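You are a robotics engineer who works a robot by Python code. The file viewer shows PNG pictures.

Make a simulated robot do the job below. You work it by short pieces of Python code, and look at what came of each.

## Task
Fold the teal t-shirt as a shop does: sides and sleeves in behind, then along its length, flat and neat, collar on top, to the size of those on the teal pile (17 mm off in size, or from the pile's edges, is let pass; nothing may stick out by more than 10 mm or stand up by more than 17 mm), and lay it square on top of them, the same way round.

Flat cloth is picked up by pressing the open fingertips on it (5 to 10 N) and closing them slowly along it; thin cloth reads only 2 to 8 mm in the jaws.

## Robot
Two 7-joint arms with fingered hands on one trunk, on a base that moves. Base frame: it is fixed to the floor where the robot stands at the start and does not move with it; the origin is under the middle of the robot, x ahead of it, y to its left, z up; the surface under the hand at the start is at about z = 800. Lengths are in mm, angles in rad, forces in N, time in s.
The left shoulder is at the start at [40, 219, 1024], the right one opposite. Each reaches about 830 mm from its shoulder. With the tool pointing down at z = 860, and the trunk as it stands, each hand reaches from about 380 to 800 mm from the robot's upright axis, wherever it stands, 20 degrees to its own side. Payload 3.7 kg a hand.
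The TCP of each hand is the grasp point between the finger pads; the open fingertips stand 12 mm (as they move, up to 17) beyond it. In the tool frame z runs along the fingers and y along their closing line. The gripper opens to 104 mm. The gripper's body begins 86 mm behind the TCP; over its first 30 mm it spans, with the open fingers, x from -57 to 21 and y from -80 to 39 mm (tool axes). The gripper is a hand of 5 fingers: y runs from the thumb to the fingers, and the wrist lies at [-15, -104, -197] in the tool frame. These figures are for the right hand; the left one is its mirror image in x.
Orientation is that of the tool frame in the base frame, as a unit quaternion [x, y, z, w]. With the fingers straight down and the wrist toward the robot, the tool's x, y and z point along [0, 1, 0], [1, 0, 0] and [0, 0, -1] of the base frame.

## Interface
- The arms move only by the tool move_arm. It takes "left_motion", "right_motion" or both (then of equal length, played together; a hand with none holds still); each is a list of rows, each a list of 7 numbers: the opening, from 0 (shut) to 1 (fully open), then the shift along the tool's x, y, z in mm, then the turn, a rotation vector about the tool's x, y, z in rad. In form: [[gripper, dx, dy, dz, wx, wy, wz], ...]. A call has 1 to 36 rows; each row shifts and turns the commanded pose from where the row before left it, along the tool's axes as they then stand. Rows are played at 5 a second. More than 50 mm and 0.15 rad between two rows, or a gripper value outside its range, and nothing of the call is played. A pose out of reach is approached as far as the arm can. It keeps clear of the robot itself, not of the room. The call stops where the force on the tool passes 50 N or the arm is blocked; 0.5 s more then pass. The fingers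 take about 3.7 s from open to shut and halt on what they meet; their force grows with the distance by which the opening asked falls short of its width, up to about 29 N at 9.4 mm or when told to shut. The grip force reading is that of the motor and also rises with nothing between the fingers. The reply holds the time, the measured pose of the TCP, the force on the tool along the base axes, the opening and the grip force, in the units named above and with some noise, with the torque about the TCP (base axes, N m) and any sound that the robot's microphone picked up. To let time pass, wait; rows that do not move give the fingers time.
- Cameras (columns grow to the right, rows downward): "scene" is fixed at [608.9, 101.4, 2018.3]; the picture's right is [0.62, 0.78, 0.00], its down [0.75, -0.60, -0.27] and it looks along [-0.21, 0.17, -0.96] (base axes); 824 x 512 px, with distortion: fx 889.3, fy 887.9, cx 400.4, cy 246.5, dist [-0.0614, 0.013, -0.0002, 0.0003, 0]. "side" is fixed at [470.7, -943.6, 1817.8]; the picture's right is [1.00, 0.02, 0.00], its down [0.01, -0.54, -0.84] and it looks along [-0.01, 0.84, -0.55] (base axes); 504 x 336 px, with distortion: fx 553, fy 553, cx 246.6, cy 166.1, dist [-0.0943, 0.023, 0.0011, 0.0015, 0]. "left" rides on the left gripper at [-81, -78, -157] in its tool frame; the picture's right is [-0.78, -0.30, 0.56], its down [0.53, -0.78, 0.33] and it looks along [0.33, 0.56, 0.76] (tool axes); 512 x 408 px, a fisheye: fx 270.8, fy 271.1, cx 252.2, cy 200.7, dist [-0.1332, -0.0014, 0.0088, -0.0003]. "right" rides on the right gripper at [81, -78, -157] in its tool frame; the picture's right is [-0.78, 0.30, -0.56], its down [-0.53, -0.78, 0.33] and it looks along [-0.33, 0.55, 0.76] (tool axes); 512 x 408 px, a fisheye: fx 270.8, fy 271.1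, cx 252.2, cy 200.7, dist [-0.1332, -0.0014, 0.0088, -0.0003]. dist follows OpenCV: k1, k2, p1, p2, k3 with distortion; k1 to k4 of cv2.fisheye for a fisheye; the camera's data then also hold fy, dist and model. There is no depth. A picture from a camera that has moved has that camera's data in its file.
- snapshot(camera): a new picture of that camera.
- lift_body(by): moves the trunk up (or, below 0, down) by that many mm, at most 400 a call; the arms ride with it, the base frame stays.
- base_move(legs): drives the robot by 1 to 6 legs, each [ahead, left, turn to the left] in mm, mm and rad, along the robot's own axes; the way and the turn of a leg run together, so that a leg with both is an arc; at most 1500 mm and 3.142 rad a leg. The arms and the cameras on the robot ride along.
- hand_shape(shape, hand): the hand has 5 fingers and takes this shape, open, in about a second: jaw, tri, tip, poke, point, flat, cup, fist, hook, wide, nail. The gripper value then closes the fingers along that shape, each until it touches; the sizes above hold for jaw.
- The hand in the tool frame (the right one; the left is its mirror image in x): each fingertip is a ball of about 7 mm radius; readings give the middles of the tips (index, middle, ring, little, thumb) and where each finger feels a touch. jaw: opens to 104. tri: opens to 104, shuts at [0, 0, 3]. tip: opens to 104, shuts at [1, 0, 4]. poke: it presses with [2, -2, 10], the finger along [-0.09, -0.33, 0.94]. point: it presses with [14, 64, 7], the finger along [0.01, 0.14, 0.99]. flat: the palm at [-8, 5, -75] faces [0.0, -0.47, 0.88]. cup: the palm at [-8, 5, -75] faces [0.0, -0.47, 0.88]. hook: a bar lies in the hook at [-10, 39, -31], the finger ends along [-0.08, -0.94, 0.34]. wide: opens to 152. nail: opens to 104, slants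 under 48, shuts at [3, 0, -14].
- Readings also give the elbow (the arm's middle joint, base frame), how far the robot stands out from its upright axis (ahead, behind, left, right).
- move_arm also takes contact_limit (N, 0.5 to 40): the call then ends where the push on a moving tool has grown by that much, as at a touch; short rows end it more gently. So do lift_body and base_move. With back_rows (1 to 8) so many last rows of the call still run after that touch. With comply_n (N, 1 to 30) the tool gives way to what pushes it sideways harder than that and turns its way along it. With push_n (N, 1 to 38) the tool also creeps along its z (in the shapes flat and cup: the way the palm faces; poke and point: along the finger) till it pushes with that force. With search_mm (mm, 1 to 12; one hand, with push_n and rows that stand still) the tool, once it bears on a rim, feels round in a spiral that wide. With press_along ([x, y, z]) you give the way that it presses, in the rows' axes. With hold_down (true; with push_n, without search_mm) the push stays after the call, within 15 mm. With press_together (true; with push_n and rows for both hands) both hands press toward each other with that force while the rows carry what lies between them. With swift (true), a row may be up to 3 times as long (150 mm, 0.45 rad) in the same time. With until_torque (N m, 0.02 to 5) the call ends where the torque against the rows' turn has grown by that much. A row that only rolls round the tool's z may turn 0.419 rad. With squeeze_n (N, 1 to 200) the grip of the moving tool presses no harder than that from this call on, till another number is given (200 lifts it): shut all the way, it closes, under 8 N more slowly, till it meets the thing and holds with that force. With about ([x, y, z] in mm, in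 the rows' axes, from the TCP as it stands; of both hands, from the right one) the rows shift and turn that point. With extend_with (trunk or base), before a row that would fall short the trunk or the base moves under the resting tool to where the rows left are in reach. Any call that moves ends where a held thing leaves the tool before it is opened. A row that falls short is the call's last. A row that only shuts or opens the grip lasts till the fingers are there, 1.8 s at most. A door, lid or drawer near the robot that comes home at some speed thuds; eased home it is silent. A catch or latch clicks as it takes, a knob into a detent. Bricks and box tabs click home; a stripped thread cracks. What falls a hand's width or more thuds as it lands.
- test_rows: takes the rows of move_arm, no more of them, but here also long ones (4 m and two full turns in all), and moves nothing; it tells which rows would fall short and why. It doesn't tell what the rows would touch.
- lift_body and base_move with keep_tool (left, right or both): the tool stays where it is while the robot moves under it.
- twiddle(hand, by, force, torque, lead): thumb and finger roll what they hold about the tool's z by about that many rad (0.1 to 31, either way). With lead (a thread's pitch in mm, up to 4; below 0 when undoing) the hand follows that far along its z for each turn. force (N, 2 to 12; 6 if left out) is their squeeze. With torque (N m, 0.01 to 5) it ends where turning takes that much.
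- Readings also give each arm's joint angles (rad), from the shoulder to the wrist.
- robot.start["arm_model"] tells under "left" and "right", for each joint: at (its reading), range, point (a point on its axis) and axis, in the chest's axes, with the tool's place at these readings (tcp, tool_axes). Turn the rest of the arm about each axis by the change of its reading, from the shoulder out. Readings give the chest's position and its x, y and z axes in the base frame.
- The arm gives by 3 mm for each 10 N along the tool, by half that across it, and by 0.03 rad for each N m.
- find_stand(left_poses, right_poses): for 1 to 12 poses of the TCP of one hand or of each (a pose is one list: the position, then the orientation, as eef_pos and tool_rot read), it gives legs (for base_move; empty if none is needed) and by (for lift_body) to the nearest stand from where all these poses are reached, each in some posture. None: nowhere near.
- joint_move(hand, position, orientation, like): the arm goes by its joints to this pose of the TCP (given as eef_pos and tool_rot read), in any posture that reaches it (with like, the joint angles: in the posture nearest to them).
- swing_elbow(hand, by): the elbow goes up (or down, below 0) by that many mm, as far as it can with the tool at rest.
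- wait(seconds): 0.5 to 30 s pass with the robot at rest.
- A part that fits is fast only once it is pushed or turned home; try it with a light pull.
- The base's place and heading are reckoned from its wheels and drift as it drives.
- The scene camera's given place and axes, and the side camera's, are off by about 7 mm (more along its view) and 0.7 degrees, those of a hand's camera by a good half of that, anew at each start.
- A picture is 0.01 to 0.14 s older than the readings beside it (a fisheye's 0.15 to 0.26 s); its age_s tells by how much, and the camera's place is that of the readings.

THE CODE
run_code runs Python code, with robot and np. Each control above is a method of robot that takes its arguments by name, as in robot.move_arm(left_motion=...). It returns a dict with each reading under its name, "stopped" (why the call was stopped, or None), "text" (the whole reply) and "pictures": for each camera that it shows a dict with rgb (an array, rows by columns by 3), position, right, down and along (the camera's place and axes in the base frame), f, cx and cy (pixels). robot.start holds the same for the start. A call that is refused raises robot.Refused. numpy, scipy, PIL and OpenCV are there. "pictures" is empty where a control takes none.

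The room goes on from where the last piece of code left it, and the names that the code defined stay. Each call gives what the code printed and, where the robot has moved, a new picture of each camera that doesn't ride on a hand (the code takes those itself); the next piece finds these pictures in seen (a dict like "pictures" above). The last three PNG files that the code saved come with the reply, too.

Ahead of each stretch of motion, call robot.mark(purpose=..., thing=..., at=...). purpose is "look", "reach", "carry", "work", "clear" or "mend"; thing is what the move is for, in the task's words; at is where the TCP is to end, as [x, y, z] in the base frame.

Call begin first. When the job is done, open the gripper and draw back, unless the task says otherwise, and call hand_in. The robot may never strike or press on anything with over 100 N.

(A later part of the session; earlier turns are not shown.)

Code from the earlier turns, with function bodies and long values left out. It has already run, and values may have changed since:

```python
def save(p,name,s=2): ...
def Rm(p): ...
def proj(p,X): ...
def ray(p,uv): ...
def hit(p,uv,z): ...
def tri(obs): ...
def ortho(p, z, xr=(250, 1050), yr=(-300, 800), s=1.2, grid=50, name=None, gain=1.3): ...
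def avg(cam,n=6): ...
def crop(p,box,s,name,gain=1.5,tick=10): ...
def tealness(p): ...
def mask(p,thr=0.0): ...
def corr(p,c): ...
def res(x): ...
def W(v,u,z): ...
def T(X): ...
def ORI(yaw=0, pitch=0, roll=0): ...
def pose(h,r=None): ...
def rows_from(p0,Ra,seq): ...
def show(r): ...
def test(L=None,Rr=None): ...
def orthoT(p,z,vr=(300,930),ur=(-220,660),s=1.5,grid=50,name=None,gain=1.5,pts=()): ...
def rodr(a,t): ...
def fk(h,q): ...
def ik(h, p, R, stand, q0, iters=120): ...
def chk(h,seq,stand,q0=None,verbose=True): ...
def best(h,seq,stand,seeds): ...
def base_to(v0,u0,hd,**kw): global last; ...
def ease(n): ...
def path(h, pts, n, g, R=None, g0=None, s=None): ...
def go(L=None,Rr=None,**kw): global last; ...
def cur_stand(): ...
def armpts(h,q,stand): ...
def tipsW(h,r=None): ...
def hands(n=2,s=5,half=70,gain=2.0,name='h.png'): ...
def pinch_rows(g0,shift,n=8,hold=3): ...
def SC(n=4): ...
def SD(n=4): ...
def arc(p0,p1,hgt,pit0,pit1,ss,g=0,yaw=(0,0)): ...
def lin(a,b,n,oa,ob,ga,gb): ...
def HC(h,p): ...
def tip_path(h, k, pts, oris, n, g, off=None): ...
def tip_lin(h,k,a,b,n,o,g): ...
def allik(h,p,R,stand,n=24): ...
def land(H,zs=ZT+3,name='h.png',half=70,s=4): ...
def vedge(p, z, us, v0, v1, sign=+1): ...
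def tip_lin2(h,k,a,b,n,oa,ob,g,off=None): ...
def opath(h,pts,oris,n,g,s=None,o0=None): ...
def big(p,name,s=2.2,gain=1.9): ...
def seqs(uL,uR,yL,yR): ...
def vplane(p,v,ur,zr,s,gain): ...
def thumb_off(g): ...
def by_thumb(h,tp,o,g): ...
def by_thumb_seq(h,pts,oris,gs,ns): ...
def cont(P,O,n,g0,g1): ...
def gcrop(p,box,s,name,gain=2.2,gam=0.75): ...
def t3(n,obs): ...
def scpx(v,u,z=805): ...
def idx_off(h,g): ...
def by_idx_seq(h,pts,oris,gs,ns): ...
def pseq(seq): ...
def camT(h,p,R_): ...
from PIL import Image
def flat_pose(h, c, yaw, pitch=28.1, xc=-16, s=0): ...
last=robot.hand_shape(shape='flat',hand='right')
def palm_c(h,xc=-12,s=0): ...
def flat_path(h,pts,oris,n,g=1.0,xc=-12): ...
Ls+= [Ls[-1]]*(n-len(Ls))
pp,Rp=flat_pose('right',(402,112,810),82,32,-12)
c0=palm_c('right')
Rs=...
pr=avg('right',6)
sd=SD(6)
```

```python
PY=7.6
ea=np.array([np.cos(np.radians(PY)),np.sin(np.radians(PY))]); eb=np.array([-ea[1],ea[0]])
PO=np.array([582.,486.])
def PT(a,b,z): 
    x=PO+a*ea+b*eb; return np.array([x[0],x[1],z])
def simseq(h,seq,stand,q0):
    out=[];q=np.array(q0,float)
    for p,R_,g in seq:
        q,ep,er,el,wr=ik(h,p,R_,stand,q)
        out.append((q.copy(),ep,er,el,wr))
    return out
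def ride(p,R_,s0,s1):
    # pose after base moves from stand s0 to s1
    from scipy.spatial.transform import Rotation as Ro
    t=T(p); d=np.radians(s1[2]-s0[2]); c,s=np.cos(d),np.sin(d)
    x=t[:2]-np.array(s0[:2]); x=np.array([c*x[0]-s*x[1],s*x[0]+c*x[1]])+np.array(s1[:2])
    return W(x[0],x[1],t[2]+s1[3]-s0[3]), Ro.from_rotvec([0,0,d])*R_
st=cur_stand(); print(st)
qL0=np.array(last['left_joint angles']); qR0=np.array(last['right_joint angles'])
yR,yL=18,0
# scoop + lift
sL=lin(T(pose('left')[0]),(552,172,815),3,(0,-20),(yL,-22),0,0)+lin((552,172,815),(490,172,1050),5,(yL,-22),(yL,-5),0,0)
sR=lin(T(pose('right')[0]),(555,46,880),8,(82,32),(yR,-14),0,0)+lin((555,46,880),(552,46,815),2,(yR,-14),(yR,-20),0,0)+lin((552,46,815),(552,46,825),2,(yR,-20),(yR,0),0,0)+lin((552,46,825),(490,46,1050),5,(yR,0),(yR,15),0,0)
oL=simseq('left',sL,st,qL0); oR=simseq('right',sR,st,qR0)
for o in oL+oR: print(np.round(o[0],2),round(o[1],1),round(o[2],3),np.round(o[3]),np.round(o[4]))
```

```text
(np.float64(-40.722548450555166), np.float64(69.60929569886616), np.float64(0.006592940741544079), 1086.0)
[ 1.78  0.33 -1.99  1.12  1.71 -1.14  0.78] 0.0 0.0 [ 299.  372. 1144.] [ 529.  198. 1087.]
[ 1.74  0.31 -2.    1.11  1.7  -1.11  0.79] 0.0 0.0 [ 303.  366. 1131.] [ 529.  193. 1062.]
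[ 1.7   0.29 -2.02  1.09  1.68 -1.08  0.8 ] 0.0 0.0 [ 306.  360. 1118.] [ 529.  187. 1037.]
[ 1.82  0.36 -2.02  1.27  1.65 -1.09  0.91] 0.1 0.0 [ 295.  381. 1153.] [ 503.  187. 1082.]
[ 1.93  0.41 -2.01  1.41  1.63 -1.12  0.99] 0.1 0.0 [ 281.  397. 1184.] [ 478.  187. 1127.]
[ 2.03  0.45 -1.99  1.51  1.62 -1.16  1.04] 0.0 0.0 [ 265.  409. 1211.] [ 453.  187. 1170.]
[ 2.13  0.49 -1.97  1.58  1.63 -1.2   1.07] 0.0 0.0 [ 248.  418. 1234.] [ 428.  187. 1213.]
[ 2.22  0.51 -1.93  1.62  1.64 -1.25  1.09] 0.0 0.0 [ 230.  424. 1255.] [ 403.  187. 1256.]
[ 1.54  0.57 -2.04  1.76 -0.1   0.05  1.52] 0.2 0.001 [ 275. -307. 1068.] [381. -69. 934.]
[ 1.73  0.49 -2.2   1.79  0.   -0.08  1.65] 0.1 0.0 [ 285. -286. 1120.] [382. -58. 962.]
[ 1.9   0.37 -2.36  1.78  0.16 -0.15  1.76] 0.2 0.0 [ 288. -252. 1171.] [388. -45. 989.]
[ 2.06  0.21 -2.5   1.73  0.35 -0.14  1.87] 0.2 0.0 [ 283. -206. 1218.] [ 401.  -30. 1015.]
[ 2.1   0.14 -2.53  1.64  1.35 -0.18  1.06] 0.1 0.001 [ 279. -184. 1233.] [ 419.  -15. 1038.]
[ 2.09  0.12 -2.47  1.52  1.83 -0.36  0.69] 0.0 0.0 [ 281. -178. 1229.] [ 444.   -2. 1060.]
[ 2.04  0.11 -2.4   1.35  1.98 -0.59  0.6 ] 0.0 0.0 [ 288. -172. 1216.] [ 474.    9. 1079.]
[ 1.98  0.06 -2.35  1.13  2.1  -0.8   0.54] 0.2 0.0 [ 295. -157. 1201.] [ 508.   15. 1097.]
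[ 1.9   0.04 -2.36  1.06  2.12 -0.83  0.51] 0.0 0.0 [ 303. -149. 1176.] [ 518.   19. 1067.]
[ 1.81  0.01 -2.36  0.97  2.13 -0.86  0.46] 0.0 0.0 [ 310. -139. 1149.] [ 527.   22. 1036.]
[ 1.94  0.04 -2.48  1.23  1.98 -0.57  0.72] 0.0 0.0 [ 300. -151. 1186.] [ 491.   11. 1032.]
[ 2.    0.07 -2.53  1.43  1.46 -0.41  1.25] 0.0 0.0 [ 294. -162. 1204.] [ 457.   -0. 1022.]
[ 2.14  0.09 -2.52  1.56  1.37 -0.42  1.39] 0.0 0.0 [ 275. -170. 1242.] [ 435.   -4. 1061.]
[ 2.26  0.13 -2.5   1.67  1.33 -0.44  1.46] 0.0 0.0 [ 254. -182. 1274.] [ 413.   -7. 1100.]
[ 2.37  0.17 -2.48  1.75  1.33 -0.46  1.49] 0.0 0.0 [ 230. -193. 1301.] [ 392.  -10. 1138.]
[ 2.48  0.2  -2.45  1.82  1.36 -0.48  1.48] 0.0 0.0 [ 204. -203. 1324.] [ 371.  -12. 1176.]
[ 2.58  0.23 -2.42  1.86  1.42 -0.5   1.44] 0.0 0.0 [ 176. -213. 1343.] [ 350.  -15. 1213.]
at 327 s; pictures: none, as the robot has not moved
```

```python
def place_keys(yR=18,yL=0,bR=-58,bL=58,dp=20):
    keys=[(215,1045,0),(205,1000,2),(160,985,8),(115,945,14),(70,900,20),(40,870,25),(19,852,28),(-15,860,28)]
    L=[(W(*PT(a,bL,z)),ORI(PY+yL,p),0) for a,z,p in keys]
    R_=[(W(*PT(a,bR,z)),ORI(PY+yR,p+dp),0) for a,z,p in keys]
    return L,R_
from scipy.spatial.transform import Slerp, Rotation as Ro
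def interp(p0,R0,p1,R1,n):
    sl=Slerp([0,1],Ro.concatenate([R0,R1]))
    return [(p0+(p1-p0)*s,sl(s),0) for s in np.arange(1,n+1)/n]
res=[]
import time; t0=time.time()
for (v0,u0,hd,cz) in [(165,105,30,1086),(165,105,30,1140),(165,130,25,1086),(165,150,20,1086),(165,130,35,1086),(165,150,30,1086),(165,180,15,1086),(165,110,20,1086)]:
    s1=(v0,u0,hd,cz)
    L,R_=place_keys()
    pl0,Rl0=ride(sL[-1][0],sL[-1][1],st,s1); pr0_,Rr0=ride(sR[-1][0],sR[-1][1],st,s1)
    a=simseq('left',interp(pl0,Rl0,L[0][0],L[0][1],4)+L[1:],s1,oL[-1][0])
    b=simseq('right',interp(pr0_,Rr0,R_[0][0],R_[0][1],4)+R_[1:],s1,oR[-1][0])
    print(s1,'L err',round(max(o[1] for o in a),1),'elb u',np.round([o[3][1] for o in a]),'minq4',round(min(o[0][3] for o in a),2),'| R err',round(max(o[1] for o in b),1),'minq4',round(min(o[0][3] for o in b),2))
print(time.time()-t0)
```

```text
(165, 105, 30, 1086) L err 43.2 elb u [540. 522. 459. 434. 438. 533. 577. 606. 621. 625. 629.] minq4 0.35 | R err 0.2 minq4 0.86
(165, 105, 30, 1140) L err 163.8 elb u [543. 528. 484. 466. 468. 445. 460. 479. 494. 503. 518.] minq4 0.07 | R err 0.2 minq4 0.92
(165, 130, 25, 1086) L err 22.4 elb u [562. 550. 519. 451. 479. 577. 613. 640. 653. 657. 660.] minq4 0.26 | R err 0.2 minq4 0.86
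(165, 150, 20, 1086) L err 0.2 elb u [577. 572. 555. 484. 553. 610. 643. 667. 678. 682. 685.] minq4 0.21 | R err 0.2 minq4 0.82
(165, 130, 35, 1086) L err 171.4 elb u [563. 538. 443. 472. 475. 449. 463. 481. 498. 510. 525.] minq4 0.07 | R err 0.2 minq4 1.15
(165, 150, 30, 1086) L err 191.5 elb u [582. 562. 516. 491. 478. 467. 480. 499. 518. 533. 548.] minq4 0.07 | R err 0.2 minq4 1.12
(165, 180, 15, 1086) L err 0.2 elb u [599. 600. 593. 572. 603. 647. 677. 700. 709. 713. 717.] minq4 0.74 | R err 0.2 minq4 0.85
(165, 110, 20, 1086) L err 13.2 elb u [541. 538. 519. 445. 506. 575. 608. 632. 642. 644. 645.] minq4 0.32 | R err 0.2 minq4 0.42
1.2063970565795898
at 327 s; pictures: none, as the robot has not moved
```

```python
def place_keys(yR=18,yL=0,bR=-58,bL=58,dp=20,p0=20,p1=26,amax=200):
    keys=[(amax,1045,0),(amax-8,1000,0.1),(155,985,.3),(112,945,.5),(70,900,.7),(40,870,.9),(19,852,1),(-15,860,1)]
    L=[(W(*PT(a,bL,z)),ORI(PY+yL,p0+(p1-p0)*p),0) for a,z,p in keys]
    R_=[(W(*PT(a,bR,z)),ORI(PY+yR,p0+(p1-p0)*p+dp),0) for a,z,p in keys]
    return L,R_
res=[]
for v0 in (130,165):
  for u0 in (40,70,100,130):
    for hd in (15,22,30,38):
      for cz in (1040,1086):
        s1=(v0,u0,hd,cz)
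        L,R_=place_keys()
        pl0,Rl0=ride(sL[-1][0],sL[-1][1],st,s1); pr0_,Rr0=ride(sR[-1][0],sR[-1][1],st,s1)
        a=simseq('left',interp(pl0,Rl0,L[0][0],L[0][1],4)+L[1:],s1,oL[-1][0])
        b=simseq('right',interp(pr0_,Rr0,R_[0][0],R_[0][1],4)+R_[1:],s1,oR[-1][0])
        eL=max(o[1] for o in a); eR=max(o[1] for o in b)
        if eL<1 and eR<1:
            res.append((max(o[3][1] for o in a),s1,round(min(o[0][3] for o in a),2),round(min(o[0][3] for o in b),2),round(a[-2][3][2]),round(max(abs(o[0][5]) for o in a+b),2)))
for r in sorted(res)[:25]: print(round(r[0]),r[1:])
```

```text
573 ((165, 40, 22, 1086), np.float64(0.72), np.float64(0.54), 1071, np.float64(1.58))
595 ((165, 70, 30, 1086), np.float64(0.53), np.float64(1.07), 1062, np.float64(1.62))
595 ((165, 70, 30, 1040), np.float64(0.31), np.float64(1.03), 1049, np.float64(1.58))
603 ((130, 70, 22, 1086), np.float64(0.52), np.float64(0.6), 1068, np.float64(1.5))
603 ((130, 70, 22, 1040), np.float64(0.28), np.float64(0.52), 1052, np.float64(1.48))
603 ((165, 70, 22, 1040), np.float64(0.77), np.float64(0.78), 1051, np.float64(1.6))
603 ((165, 70, 22, 1086), np.float64(0.87), np.float64(0.83), 1072, np.float64(1.62))
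624 ((165, 100, 30, 1086), np.float64(0.72), np.float64(1.24), 1064, np.float64(1.64))
625 ((165, 100, 30, 1040), np.float64(0.58), np.float64(1.2), 1051, np.float64(1.59))
632 ((130, 100, 22, 1086), np.float64(0.7), np.float64(0.86), 1071, np.float64(1.52))
632 ((130, 100, 22, 1040), np.float64(0.57), np.float64(0.81), 1054, np.float64(1.48))
633 ((165, 100, 22, 1040), np.float64(0.9), np.float64(0.99), 1054, np.float64(1.61))
634 ((165, 100, 22, 1086), np.float64(0.99), np.float64(1.04), 1074, np.float64(1.64))
637 ((165, 100, 15, 1040), np.float64(1.09), np.float64(0.78), 1052, np.float64(1.61))
637 ((130, 100, 15, 1040), np.float64(0.85), np.float64(0.5), 1055, np.float64(1.55))
637 ((130, 100, 15, 1086), np.float64(0.95), np.float64(0.58), 1080, np.float64(1.5))
637 ((165, 100, 15, 1086), np.float64(1.17), np.float64(0.83), 1082, np.float64(1.61))
638 ((165, 130, 38, 1086), np.float64(0.46), np.float64(1.55), 1060, np.float64(1.79))
648 ((130, 130, 30, 1086), np.float64(0.43), np.float64(1.25), 1067, np.float64(1.62))
653 ((165, 130, 30, 1086), np.float64(0.84), np.float64(1.38), 1068, np.float64(1.67))
654 ((165, 130, 30, 1040), np.float64(0.74), np.float64(1.35), 1055, np.float64(1.6))
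661 ((130, 130, 22, 1086), np.float64(0.83), np.float64(1.05), 1075, np.float64(1.54))
661 ((130, 130, 22, 1040), np.float64(0.72), np.float64(1.01), 1059, np.float64(1.48))
663 ((165, 130, 22, 1040), np.float64(1.0), np.float64(1.17), 1058, np.float64(1.61))
663 ((165, 130, 22, 1086), np.float64(1.09), np.float64(1.2), 1077, np.float64(1.66))
at 327 s; pictures: none, as the robot has not moved
```

```python
def swivel(h,p,R_,stand,q,dz):
    q=np.array(q,float); q,ep,er,el0,wr=ik(h,p,R_,stand,q); el=el0
    for i in range(80):
        if (el[2]-el0[2])*np.sign(dz)>=abs(dz): break
        d=np.array([0.03,-0.02,-0.06,0,0,0,0])*np.sign(dz)
        q,ep,er,el,wr=ik(h,p,R_,stand,q+d)
    return q,el
for s1 in [(150,70,26,1086),(150,70,30,1086),(160,85,28,1086)]:
  for dz in (0.1,50,90):
    L,R_=place_keys()
    pl0,Rl0=ride(sL[-1][0],sL[-1][1],st,s1); pr0_,Rr0=ride(sR[-1][0],sR[-1][1],st,s1)
    q,el=swivel('left',pl0,Rl0,s1,oL[-1][0],dz)
    a=simseq('left',interp(pl0,Rl0,L[0][0],L[0][1],4)+L[1:],s1,q)
    b=simseq('right',interp(pr0_,Rr0,R_[0][0],R_[0][1],4)+R_[1:],s1,oR[-1][0])
    print(s1,dz,np.round(q,2),np.round(el),'err',round(max(o[1] for o in a),1),round(max(o[1] for o in b),1))
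    print('   u',np.round([o[3][1] for o in a]),'z',np.round([o[3][2] for o in a]),'q',np.round(a[3][0],2),np.round(a[-2][0],2),'Rq4',round(min(o[0][3] for o in b),2))
```

```text
(150, 70, 26, 1086) 0.1 [ 2.25  0.5  -1.97  1.62  1.66 -1.22  1.09] [ 237.  504. 1261.] err 0.2 0.2
   u [513. 517. 513. 485. 508. 541. 565. 584. 593. 596. 599.] z [1241. 1217. 1188. 1150. 1135. 1146. 1144. 1111. 1083. 1068. 1072.] q [ 1.78  0.31 -1.69  0.56  1.82 -0.72 -0.11] [ 1.48  1.03 -1.79  1.74  0.43 -0.43  1.2 ] Rq4 0.89
(150, 70, 26, 1086) 50 [ 2.44  0.39 -2.26  1.62  1.88 -1.01  1.04] [ 226.  467. 1307.] err 0.3 0.2
   u [482. 494. 500. 481. 503. 530. 544. 579. 592. 596. 600.] z [1284. 1254. 1215. 1162. 1152. 1175. 1191. 1135. 1100. 1083. 1086.] q [ 1.84  0.3  -1.89  0.56  2.02 -0.67 -0.14] [ 1.58  1.01 -1.92  1.74  0.35 -0.41  1.33] Rq4 0.89
(150, 70, 26, 1086) 90 [ 2.59  0.24 -2.53  1.62  2.15 -0.81  0.92] [ 221.  417. 1343.] err 0.3 0.2
   u [445. 467. 485. 477. 497. 518. 540. 579. 591. 596. 600.] z [1316. 1282. 1235. 1171. 1165. 1195. 1196. 1136. 1101. 1084. 1087.] q [ 1.87  0.28 -2.05  0.56  2.2  -0.63 -0.18] [ 1.59  1.01 -1.93  1.74  0.35 -0.4   1.34] Rq4 0.89
(150, 70, 30, 1086) 0.1 [ 2.25  0.5  -1.97  1.62  1.66 -1.22  1.09] [ 206.  509. 1261.] err 0.7 0.2
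   u [513. 513. 502. 426. 483. 527. 554. 575. 585. 589. 594.] z [1241. 1216. 1183. 1143. 1126. 1138. 1141. 1112. 1081. 1064. 1068.] q [ 1.75  0.03 -1.56  0.13  1.92 -0.8  -0.4 ] [ 1.48  0.92 -1.77  1.68  0.48 -0.41  1.14] Rq4 1.01
(150, 70, 30, 1086) 50 [ 2.44  0.39 -2.26  1.62  1.88 -1.01  1.04] [ 198.  472. 1307.] err 0.7 0.2
   u [483. 491. 491. 426. 480. 519. 528. 570. 584. 589. 594.] z [1283. 1251. 1207. 1143. 1138. 1163. 1193. 1134. 1097. 1078. 1081.] q [ 1.76  0.03 -1.75  0.13  2.12 -0.79 -0.41] [ 1.55  0.91 -1.88  1.68  0.41 -0.39  1.27] Rq4 1.01
(150, 70, 30, 1086) 90 [ 2.59  0.24 -2.53  1.62  2.15 -0.81  0.92] [ 197.  421. 1343.] err 0.7 0.2
   u [442. 463. 477. 426. 476. 509. 516. 570. 584. 589. 594.] z [1316. 1279. 1227. 1143. 1148. 1181. 1209. 1133. 1097. 1078. 1081.] q [ 1.77  0.03 -1.93  0.13  2.3  -0.78 -0.42] [ 1.55  0.91 -1.88  1.68  0.41 -0.39  1.26] Rq4 1.01
(160, 85, 28, 1086) 0.1 [ 2.25  0.5  -1.97  1.62  1.66 -1.22  1.09] [ 231.  522. 1261.] err 0.2 0.1
   u [528. 531. 527. 505. 525. 554. 578. 597. 606. 609. 612.] z [1242. 1219. 1192. 1155. 1141. 1152. 1146. 1111. 1083. 1067. 1071.] q [ 1.8   0.31 -1.72  0.68  1.77 -0.7   0.  ] [ 1.49  0.99 -1.8   1.79  0.38 -0.47  1.25] Rq4 1.09
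(160, 85, 28, 1086) 50 [ 2.44  0.39 -2.26  1.62  1.88 -1.01  1.04] [ 222.  485. 1307.] err 0.3 0.1
   u [497. 507. 513. 501. 518. 540. 559. 592. 604. 608. 612.] z [1285. 1257. 1220. 1170. 1160. 1186. 1189. 1135. 1102. 1084. 1088.] q [ 1.86  0.3  -1.92  0.68  1.98 -0.63 -0.03] [ 1.59  0.97 -1.94  1.79  0.31 -0.45  1.39] Rq4 1.09
(160, 85, 28, 1086) 90 [ 2.59  0.24 -2.53  1.62  2.15 -0.81  0.92] [ 219.  434. 1343.] err 0.2 0.1
   u [457. 477. 495. 495. 510. 524. 557. 592. 604. 608. 612.] z [1318. 1287. 1242. 1182. 1176. 1209. 1192. 1137. 1103. 1085. 1088.] q [ 1.91  0.28 -2.09  0.68  2.17 -0.59 -0.08] [ 1.59  0.97 -1.94  1.79  0.3  -0.44  1.39] Rq4 1.09
at 327 s; pictures: none, as the robot has not moved
```

```python
for s1 in [(150,70,26,1086),(150,70,26,1130)]:
  for dz in (-100,-180,-260):
    L,R_=place_keys()
    pl0,Rl0=ride(sL[-1][0],sL[-1][1],st,(s1[0],s1[1],s1[2],1086)); pr0_,Rr0=ride(sR[-1][0],sR[-1][1],st,(s1[0],s1[1],s1[2],1086))
    q,el=swivel('left',pl0,Rl0,s1,oL[-1][0],dz)
    a=simseq('left',interp(pl0,Rl0,L[0][0],L[0][1],4)+L[1:],s1,q)
    print(s1,dz,np.round(q,2),np.round(el),'err',round(max(o[1] for o in a),1))
    print('   u',np.round([o[3][1] for o in a]),'z',np.round([o[3][2] for o in a]),'v',np.round(a[-2][3][0]),'q',np.round(a[3][0],2),np.round(a[-2][0],2))
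print('midway')
s1=(150,70,26,1086)
pl0,Rl0=ride(sL[-1][0],sL[-1][1],st,s1)
a=simseq('left',interp(pl0,Rl0,L[0][0],L[0][1],4)+L[1:4],s1,oL[-1][0])
for dz in (-100,-150,-200):
    q,el=swivel('left',L[3][0],L[3][1],s1,a[-1][0],dz)
    b=simseq('left',L[4:],s1,q)
    print(dz,np.round(q,2),np.round(el),[np.round(o[3]) for o in b],np.round(b[-2][0],2))
```

```text
(150, 70, 26, 1086) -100 [ 1.79  0.53 -1.33  1.62  1.29 -1.65  1.05] [ 275.  532. 1155.] err 0.3
   u [535. 533. 521. 484. 508. 544. 570. 583. 587. 588. 592.] z [1143. 1131. 1121. 1120. 1089. 1073. 1050. 1028. 1014. 1006. 1015.] v 124.0 q [ 1.65  0.29 -1.19  0.56  1.36 -0.86 -0.11] [ 1.08  1.02 -1.25  1.74  0.63 -0.54  0.78]
(150, 70, 26, 1086) -180 [ 1.48  0.38 -0.86  1.62  0.95 -1.96  0.89] [ 314.  508. 1073.] err 0.3
   u [514. 513. 503. 473. 492. 523. 544. 554. 557. 558. 565.] z [1070. 1068. 1073. 1098. 1055. 1020.  982.  953.  939.  933.  943.] v 124.0 q [ 1.56  0.23 -0.77  0.56  1.   -0.97 -0.16] [ 0.7   0.86 -0.7   1.74  0.71 -0.73  0.4 ]
(150, 70, 26, 1086) -260 [ 1.47  0.38 -0.84  1.62  0.93 -1.97  0.88] [ 315.  506. 1070.] err 0.3
   u [513. 512. 502. 472. 491. 521. 542. 553. 556. 556. 564.] z [1068. 1066. 1071. 1098. 1054. 1018.  980.  951.  936.  930.  939.] v 125.0 q [ 1.56  0.23 -0.76  0.56  0.99 -0.97 -0.16] [ 0.69  0.86 -0.68  1.74  0.71 -0.73  0.39]
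(150, 70, 26, 1130) -100 [ 1.74  0.56 -1.4   1.69  1.25 -1.57  1.1 ] [ 269.  540. 1183.] err 0.3
   u [543. 540. 528. 496. 512. 546. 569. 580. 582. 582. 587.] z [1171. 1159. 1148. 1142. 1115. 1103. 1083. 1060. 1043. 1032. 1041.] v 127.0 q [ 1.58  0.34 -1.26  0.65  1.37 -0.77 -0.05] [ 1.    0.98 -1.27  1.68  0.49 -0.47  0.87]
(150, 70, 26, 1130) -180 [ 1.43  0.45 -0.95  1.69  0.96 -1.86  0.95] [ 299.  520. 1101.] err 0.2
   u [525. 523. 513. 485. 498. 527. 547. 555. 557. 557. 563.] z [1098. 1095. 1098. 1115. 1080. 1051. 1018.  993.  980.  973.  983.] v 120.0 q [ 1.48  0.29 -0.86  0.65  1.05 -0.89 -0.11] [ 0.68  0.87 -0.8   1.68  0.63 -0.59  0.47]
(150, 70, 26, 1130) -260 [ 1.32  0.36 -0.78  1.69  0.81 -1.97  0.86] [ 312.  501. 1069.] err 0.2
   u [509. 509. 501. 477. 488. 514. 530. 537. 537. 537. 544.] z [1070. 1072. 1079. 1106. 1068. 1032.  994.  965.  950.  943.  950.] v 122.0 q [ 1.44  0.25 -0.7   0.65  0.92 -0.94 -0.15] [ 0.57  0.78 -0.6   1.68  0.67 -0.67  0.3 ]
midway
-100 [ 1.33  0.73 -1.18  1.36  1.02 -0.75  0.37] [ 223.  567. 1036.] [array([ 177.,  579., 1014.]), array([ 144.,  583., 1001.]), array([123., 584., 994.]), array([  91.,  589., 1003.])] [ 1.    1.   -1.14  1.74  0.65 -0.57  0.71]
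-150 [ 1.13  0.62 -0.8   1.36  0.89 -0.92  0.21] [236. 547. 987.] [array([185., 557., 959.]), array([148., 561., 945.]), array([123., 562., 939.]), array([ 91., 569., 949.])] [ 0.73  0.88 -0.74  1.74  0.71 -0.71  0.43]
-200 [ 0.97  0.41 -0.38  1.36  0.69 -1.11 -0.01] [264. 501. 936.] [array([213., 504., 896.]), array([174., 502., 873.]), array([148., 500., 862.]), array([117., 505., 862.])] [ 0.51  0.58 -0.27  1.74  0.69 -0.95  0.05]
at 327 s; pictures: none, as the robot has not moved
```

```python
sc=SC(8); pl=avg('left',6); hl=HC('left',pl)
a=np.array(orthoT(sc,808,vr=(480,620),ur=(0,230),s=4,grid=20,gain=2.2))
b=np.array(orthoT(hl,808,vr=(480,620),ur=(0,230),s=4,grid=20,gain=1.8))
Image.fromarray(np.vstack([a,b])).save('m.png')
big(pl,'l.png',s=2)
```

```text
at 327 s; pictures: m.png, l.png
```

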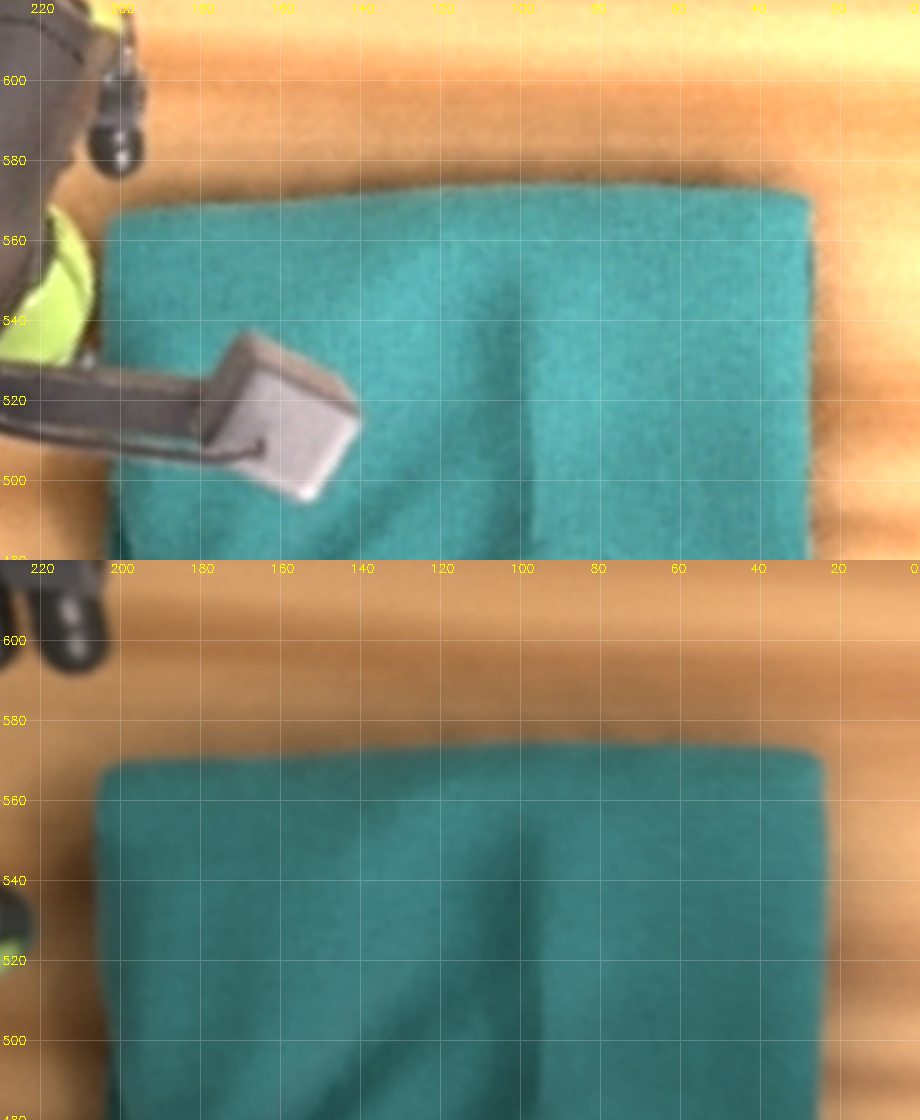

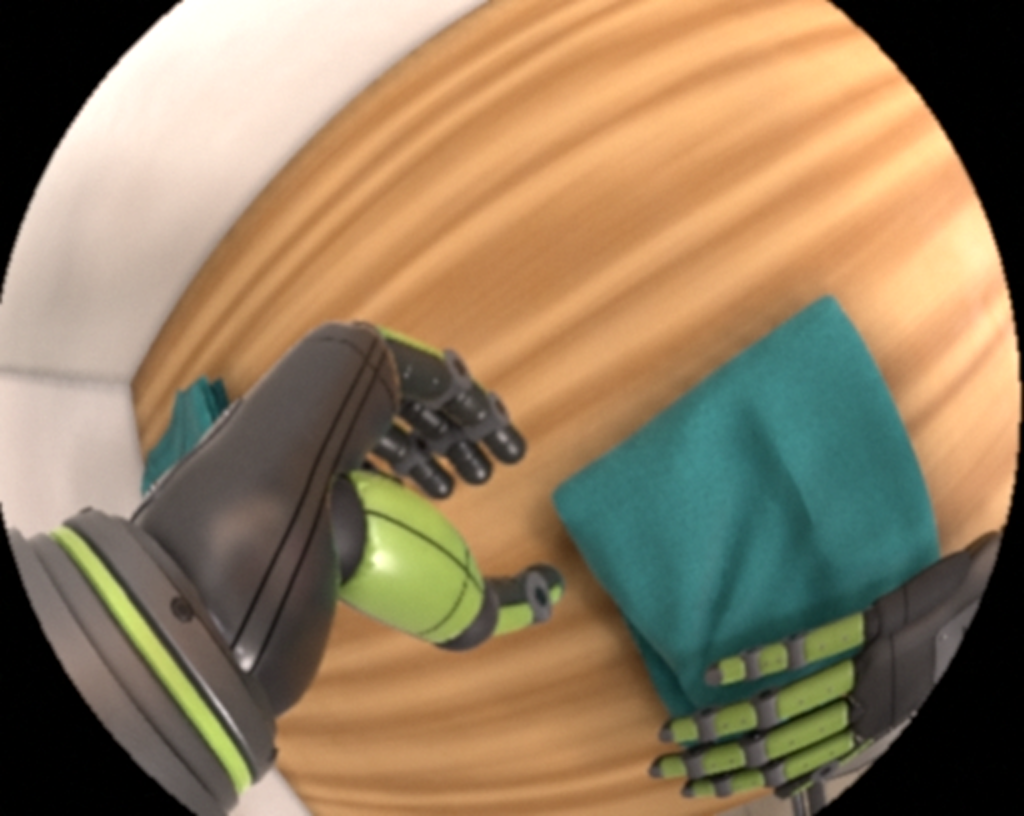

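```python
robot.mark(purpose='reach',thing='teal t-shirt (fold edge, right corner)',at=list(map(float,W(564,44,816))))
n=14
Rs=opath('right',[(440,82,838),(510,54,876),(562,44,884)],[(58,24),(32,13),(18,3)],n,1.0,o0=(82,32))
tips=np.array(last['right_fingertips'])
for b in Rs:
    tp=[T(b[0]+b[1].apply(q)) for q in tips]
    print(np.round(T(b[0])),'mid',np.round(tp[1]),'th',np.round(tp[4]),round(np.linalg.norm(camT('left',*pose('left'))-camT('right',b[0],b[1]))))
print([np.round(T(x)) for x in tipsW('left')])
test(None,Rs)
```

```text
[398. 116. 794.] mid [421. 193. 866.] th [362. 146. 864.] 329
[402. 112. 800.] mid [430. 188. 871.] th [368. 144. 869.] 325
[410. 104. 809.] mid [443. 181. 878.] th [378. 141. 878.] 318
[420.  96. 820.] mid [461. 170. 886.] th [393. 137. 888.] 308
[432.  87. 832.] mid [483. 158. 894.] th [411. 133. 898.] 294
[447.  78. 843.] mid [508. 145. 902.] th [434. 129. 908.] 275
[465.  70. 855.] mid [535. 131. 910.] th [460. 124. 919.] 251
[484.  62. 866.] mid [563. 116. 916.] th [488. 119. 928.] 223
[503.  56. 874.] mid [590. 102. 918.] th [516. 114. 933.] 193
[521.  51. 878.] mid [614.  90. 917.] th [542. 109. 935.] 164
[537.  48. 882.] mid [634.  80. 915.] th [565. 105. 936.] 135
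[550.  46. 883.] mid [650.  72. 912.] th [584. 102. 935.] 112
[559.  44. 884.] mid [661.  68. 910.] th [596. 100. 934.] 96
[562.  44. 884.] mid [665.  66. 909.] th [601.  99. 934.] 91
[array([584., 182., 879.]), array([584., 200., 878.]), array([587., 218., 881.]), array([592., 231., 892.]), array([532., 190., 898.])]
every row is in reach
right fingertips at the last pose, as now bent (base frame): [[598.0, 264.0, 914.0], [619.0, 251.0, 909.0], [624.0, 229.0, 913.0], [617.0, 197.0, 922.0], [548.0, 265.0, 934.0]]
at 327 s; pictures: scene, side
```

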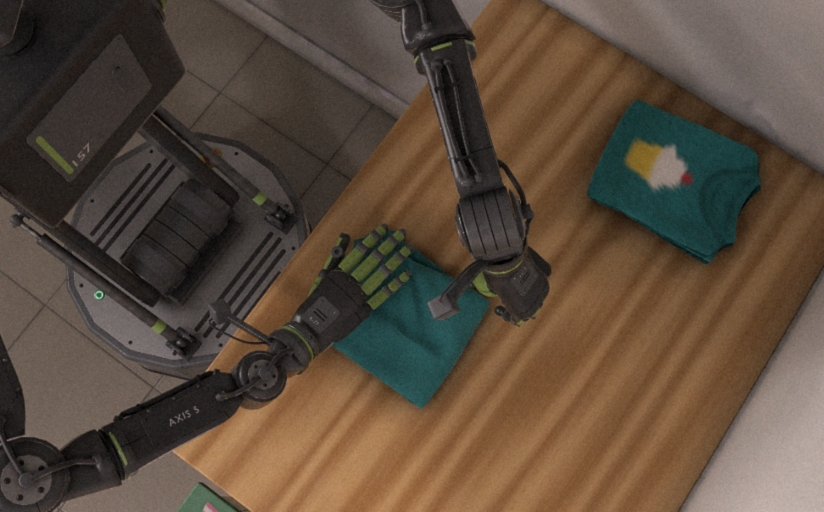

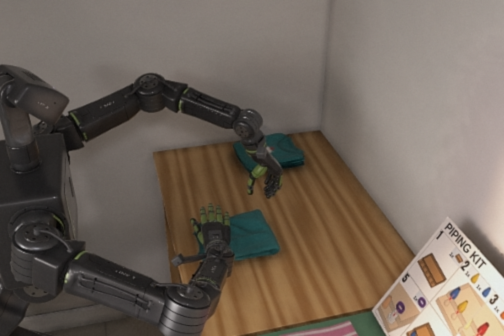

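```python
go(None,Rs)
last=robot.hand_shape(shape='jaw',hand='right'); show(last)
sc=SC(8); pl=avg('left',6); pr=avg('right',6)
orthoT(sc,815,vr=(300,650),ur=(-40,280),s=3,grid=25,name='o1.png',gain=2.4)
big(pl,'l.png',s=2); big(pr,'r.png',s=2)
print([np.round(T(x),1) for x in tipsW('right')])
```

```text
left vuz [559.9 189.3 890.8] F [-0.3, 0.0, 0.2] open 40.0 grip 0.1 elbow [ 294.  379. 1157.] q [1.833, 0.349, -1.977, 1.133, 1.724, -1.178, 0.761]
right vuz [561.5  44.6 884.3] F [0.0, 0.1, 0.1] open 95.9 grip 0.2 elbow [ 283. -205. 1209.] q [2.018, 0.218, -2.299, 1.464, 1.417, -0.581, 1.127]
t 330.8 stopped None base [-62.5, 55.1, 0.286] chest [-58.6, 55.6, 1085.5]
left vuz [560.  189.4 891. ] F [-0.1, 0.0, 0.3] open 40.0 grip 0.0 elbow [ 294.  379. 1157.] q [1.833, 0.349, -1.977, 1.133, 1.724, -1.178, 0.761]
right vuz [562.   44.6 884.4] F [0.3, 0.2, 0.3] open 97.0 grip 0.1 elbow [ 283. -205. 1209.] q [2.018, 0.218, -2.299, 1.463, 1.415, -0.579, 1.127]
t 331.7 stopped None base [-62.5, 55.1, 0.286] chest [-58.6, 55.7, 1085.6]
[array([618.1,  70. , 886.4]), array([623.6,  53.1, 884.9]), array([630.2,  38. , 888.5]), array([631.9,  20.2, 910.3]), array([508.7,  36.4, 878.4])]
at 332 s; pictures: scene, side, o1.png, l.png, r.png
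```

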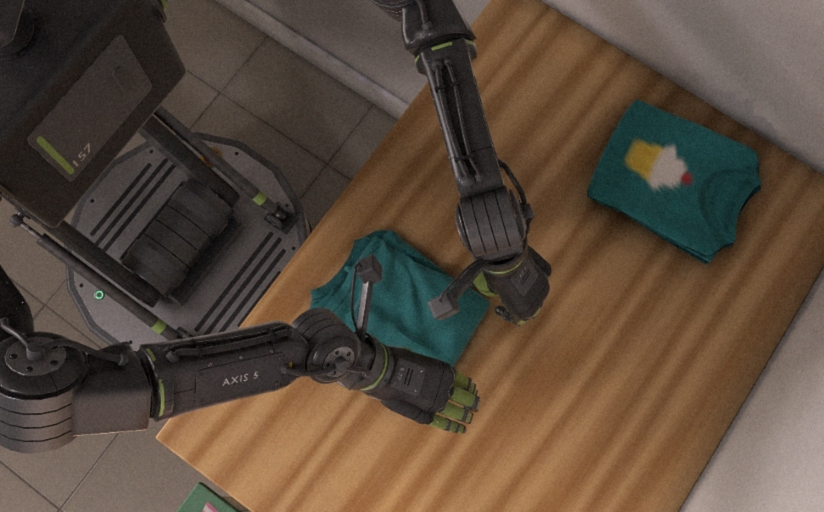

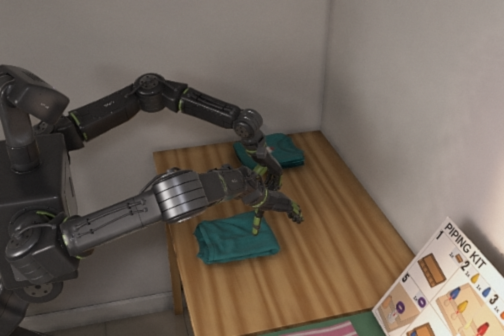

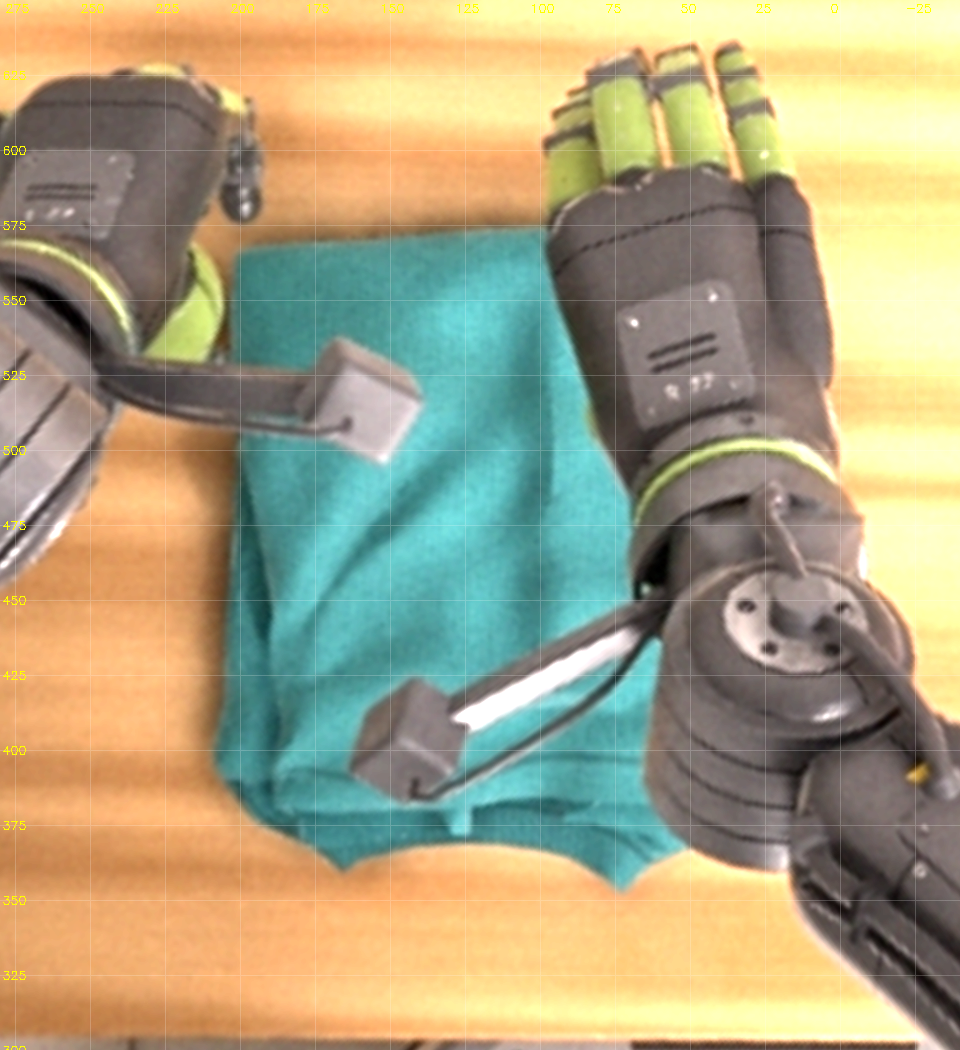

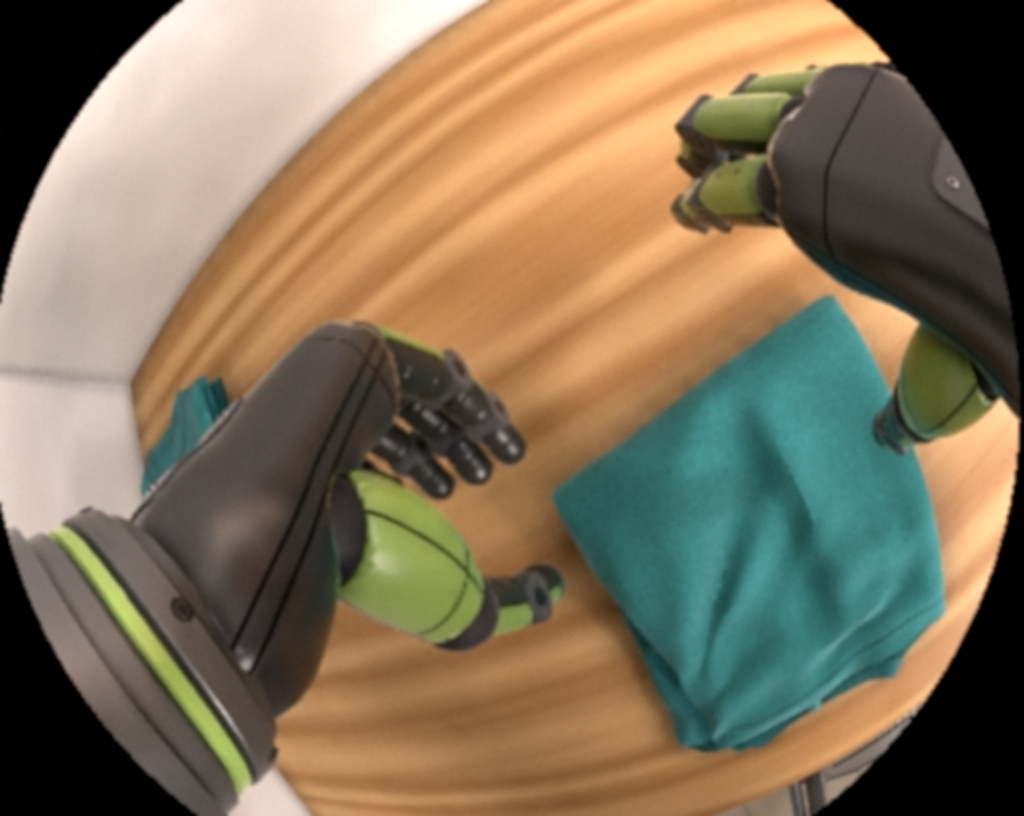

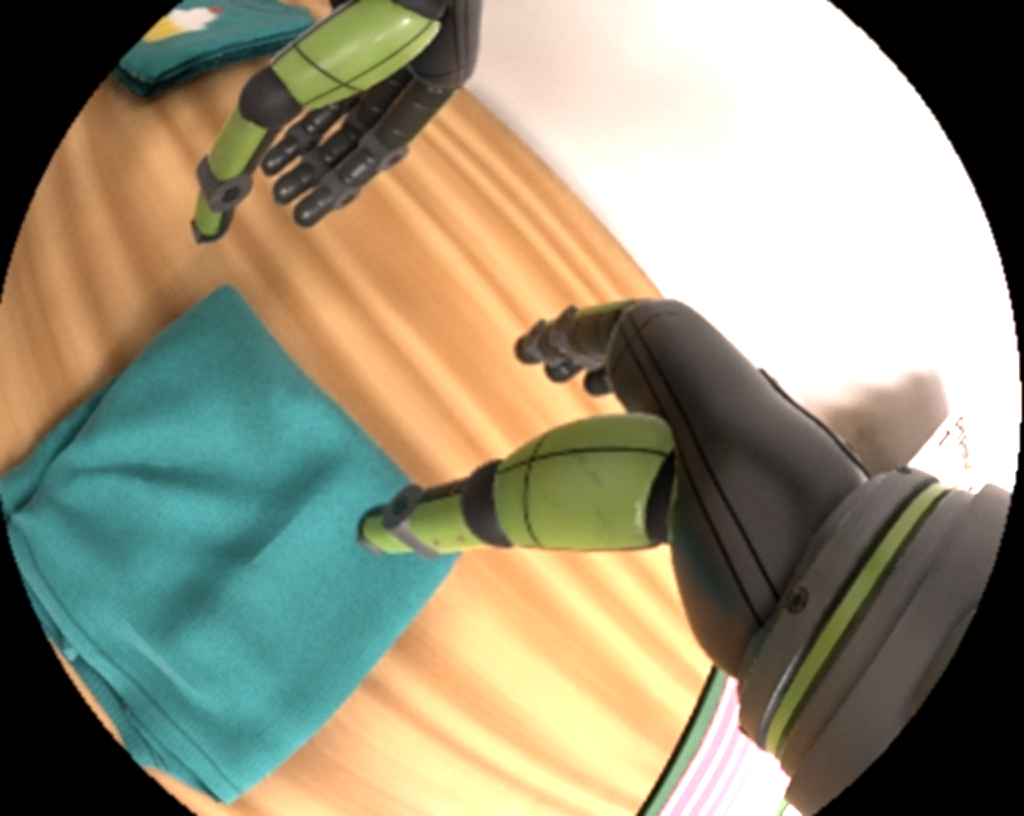

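```python
yR=16
g=0.38; Rr_=ORI(yR,-14)
pt=W(587,60,806.5)-Rr_.apply(idx_off('right',g)); tt=T(pt); print(tt, T(pt+Rr_.apply(thumb_off(g))))
n=13
Rs=opath('right',[(tt[0]+1,tt[1],850),(tt[0]+1,tt[1],828),tuple(tt)],[(17,-2),(yR,-9),(yR,-14)],n,g,o0=(18,3))
gs=np.maximum(g,np.linspace(0.93,0.2,n+1)[1:])
Rs=[(p,R_,float(x)) for (p,R_,_),x in zip(Rs,gs)]
for b in Rs:
    d=camT('left',*pose('left'))-camT('right',b[0],b[1])
    print(np.round(T(b[0])),round(b[2],2),np.round(d),round(np.linalg.norm(d)))
d=camT('left',*pose('left'))-camT('right',W(552,47,815),ORI(yR,-25)); print(d)
test(None,Rs)
```

```text
[564.57824592  47.32886886 816.66095369] [538.10489301  39.73775707 820.95096619]
[562.  45. 883.] 0.87 [85. 13. 29.] 91
[563.  45. 880.] 0.82 [84. 12. 32.] 90
[563.  46. 875.] 0.76 [82. 11. 36.] 90
[564.  46. 869.] 0.71 [79. 10. 41.] 89
[565.  47. 862.] 0.65 [75.  8. 47.] 88
[565.  47. 855.] 0.59 [70.  6. 52.] 88
[566.  47. 847.] 0.54 [65.  4. 58.] 87
[566.  47. 839.] 0.48 [59.  1. 63.] 86
[566.  47. 832.] 0.42 [52. -1. 67.] 85
[566.  47. 826.] 0.38 [45. -3. 71.] 84
[565.  47. 821.] 0.38 [40. -5. 74.] 84
[565.  47. 818.] 0.38 [36. -6. 77.] 85
[565.  47. 817.] 0.38 [34. -6. 77.] 85
[ 14.70969904 -15.3338705   74.91978881]
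every row is in reach
right fingertips at the last pose, as now bent (base frame): [[573.0, 239.0, 800.0], [583.0, 225.0, 799.0], [593.0, 213.0, 802.0], [604.0, 199.0, 822.0], [478.0, 177.0, 829.0]]
at 332 s; pictures: scene, side
```

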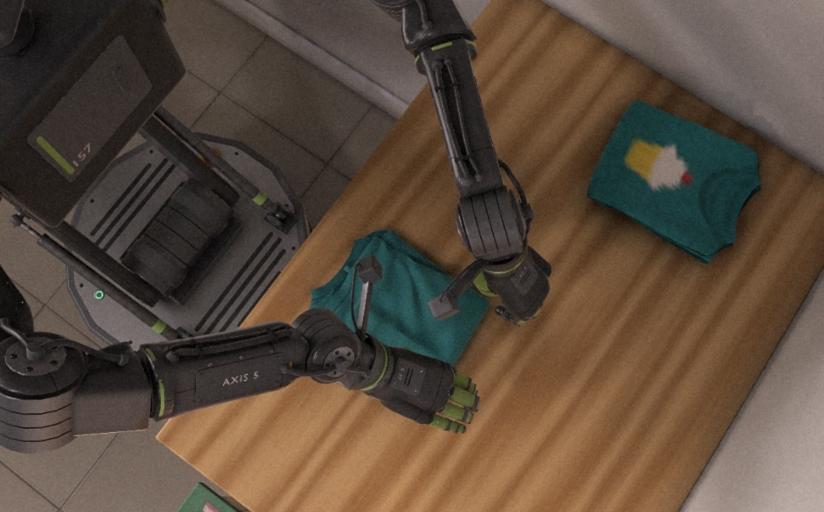

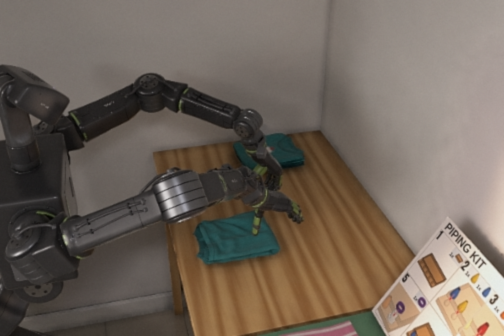

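```python
go(None,Rs)
print([np.round(T(x),1) for x in tipsW('right')])
pl=avg('left',6); pr=avg('right',6)
gcrop(pl,(330,80,510,260),5.5,'l.png',gain=2.2); gcrop(pr,(130,130,330,330),5,'r.png',gain=2.0)
sd=SD(8); gcrop(sd,(230,200,320,275),11,'d.png',gain=2.6,gam=0.8)
```

```text
left vuz [560.1 189.4 891. ] F [0.2, 0.0, 0.3] open 40.0 grip 0.1 elbow [ 294.  379. 1158.] q [1.833, 0.349, -1.977, 1.134, 1.723, -1.176, 0.761]
right vuz [564.7  47.6 816.8] F [0.2, 0.4, 0.3] open 40.9 grip 0.1 elbow [ 310. -178. 1116.] q [1.689, 0.141, -2.007, 1.054, 1.632, -0.939, 0.672]
t 334.8 stopped None base [-62.5, 55.1, 0.286] chest [-58.3, 55.9, 1086.3]
[array([587.2,  60.7, 806.4]), array([590.8,  44.1, 805.9]), array([597.7,  27.8, 809.9]), array([607. ,  16.1, 820.4]), array([538.3,  39.3, 820.6])]
at 335 s; pictures: scene, side, l.png, r.png, d.png
```

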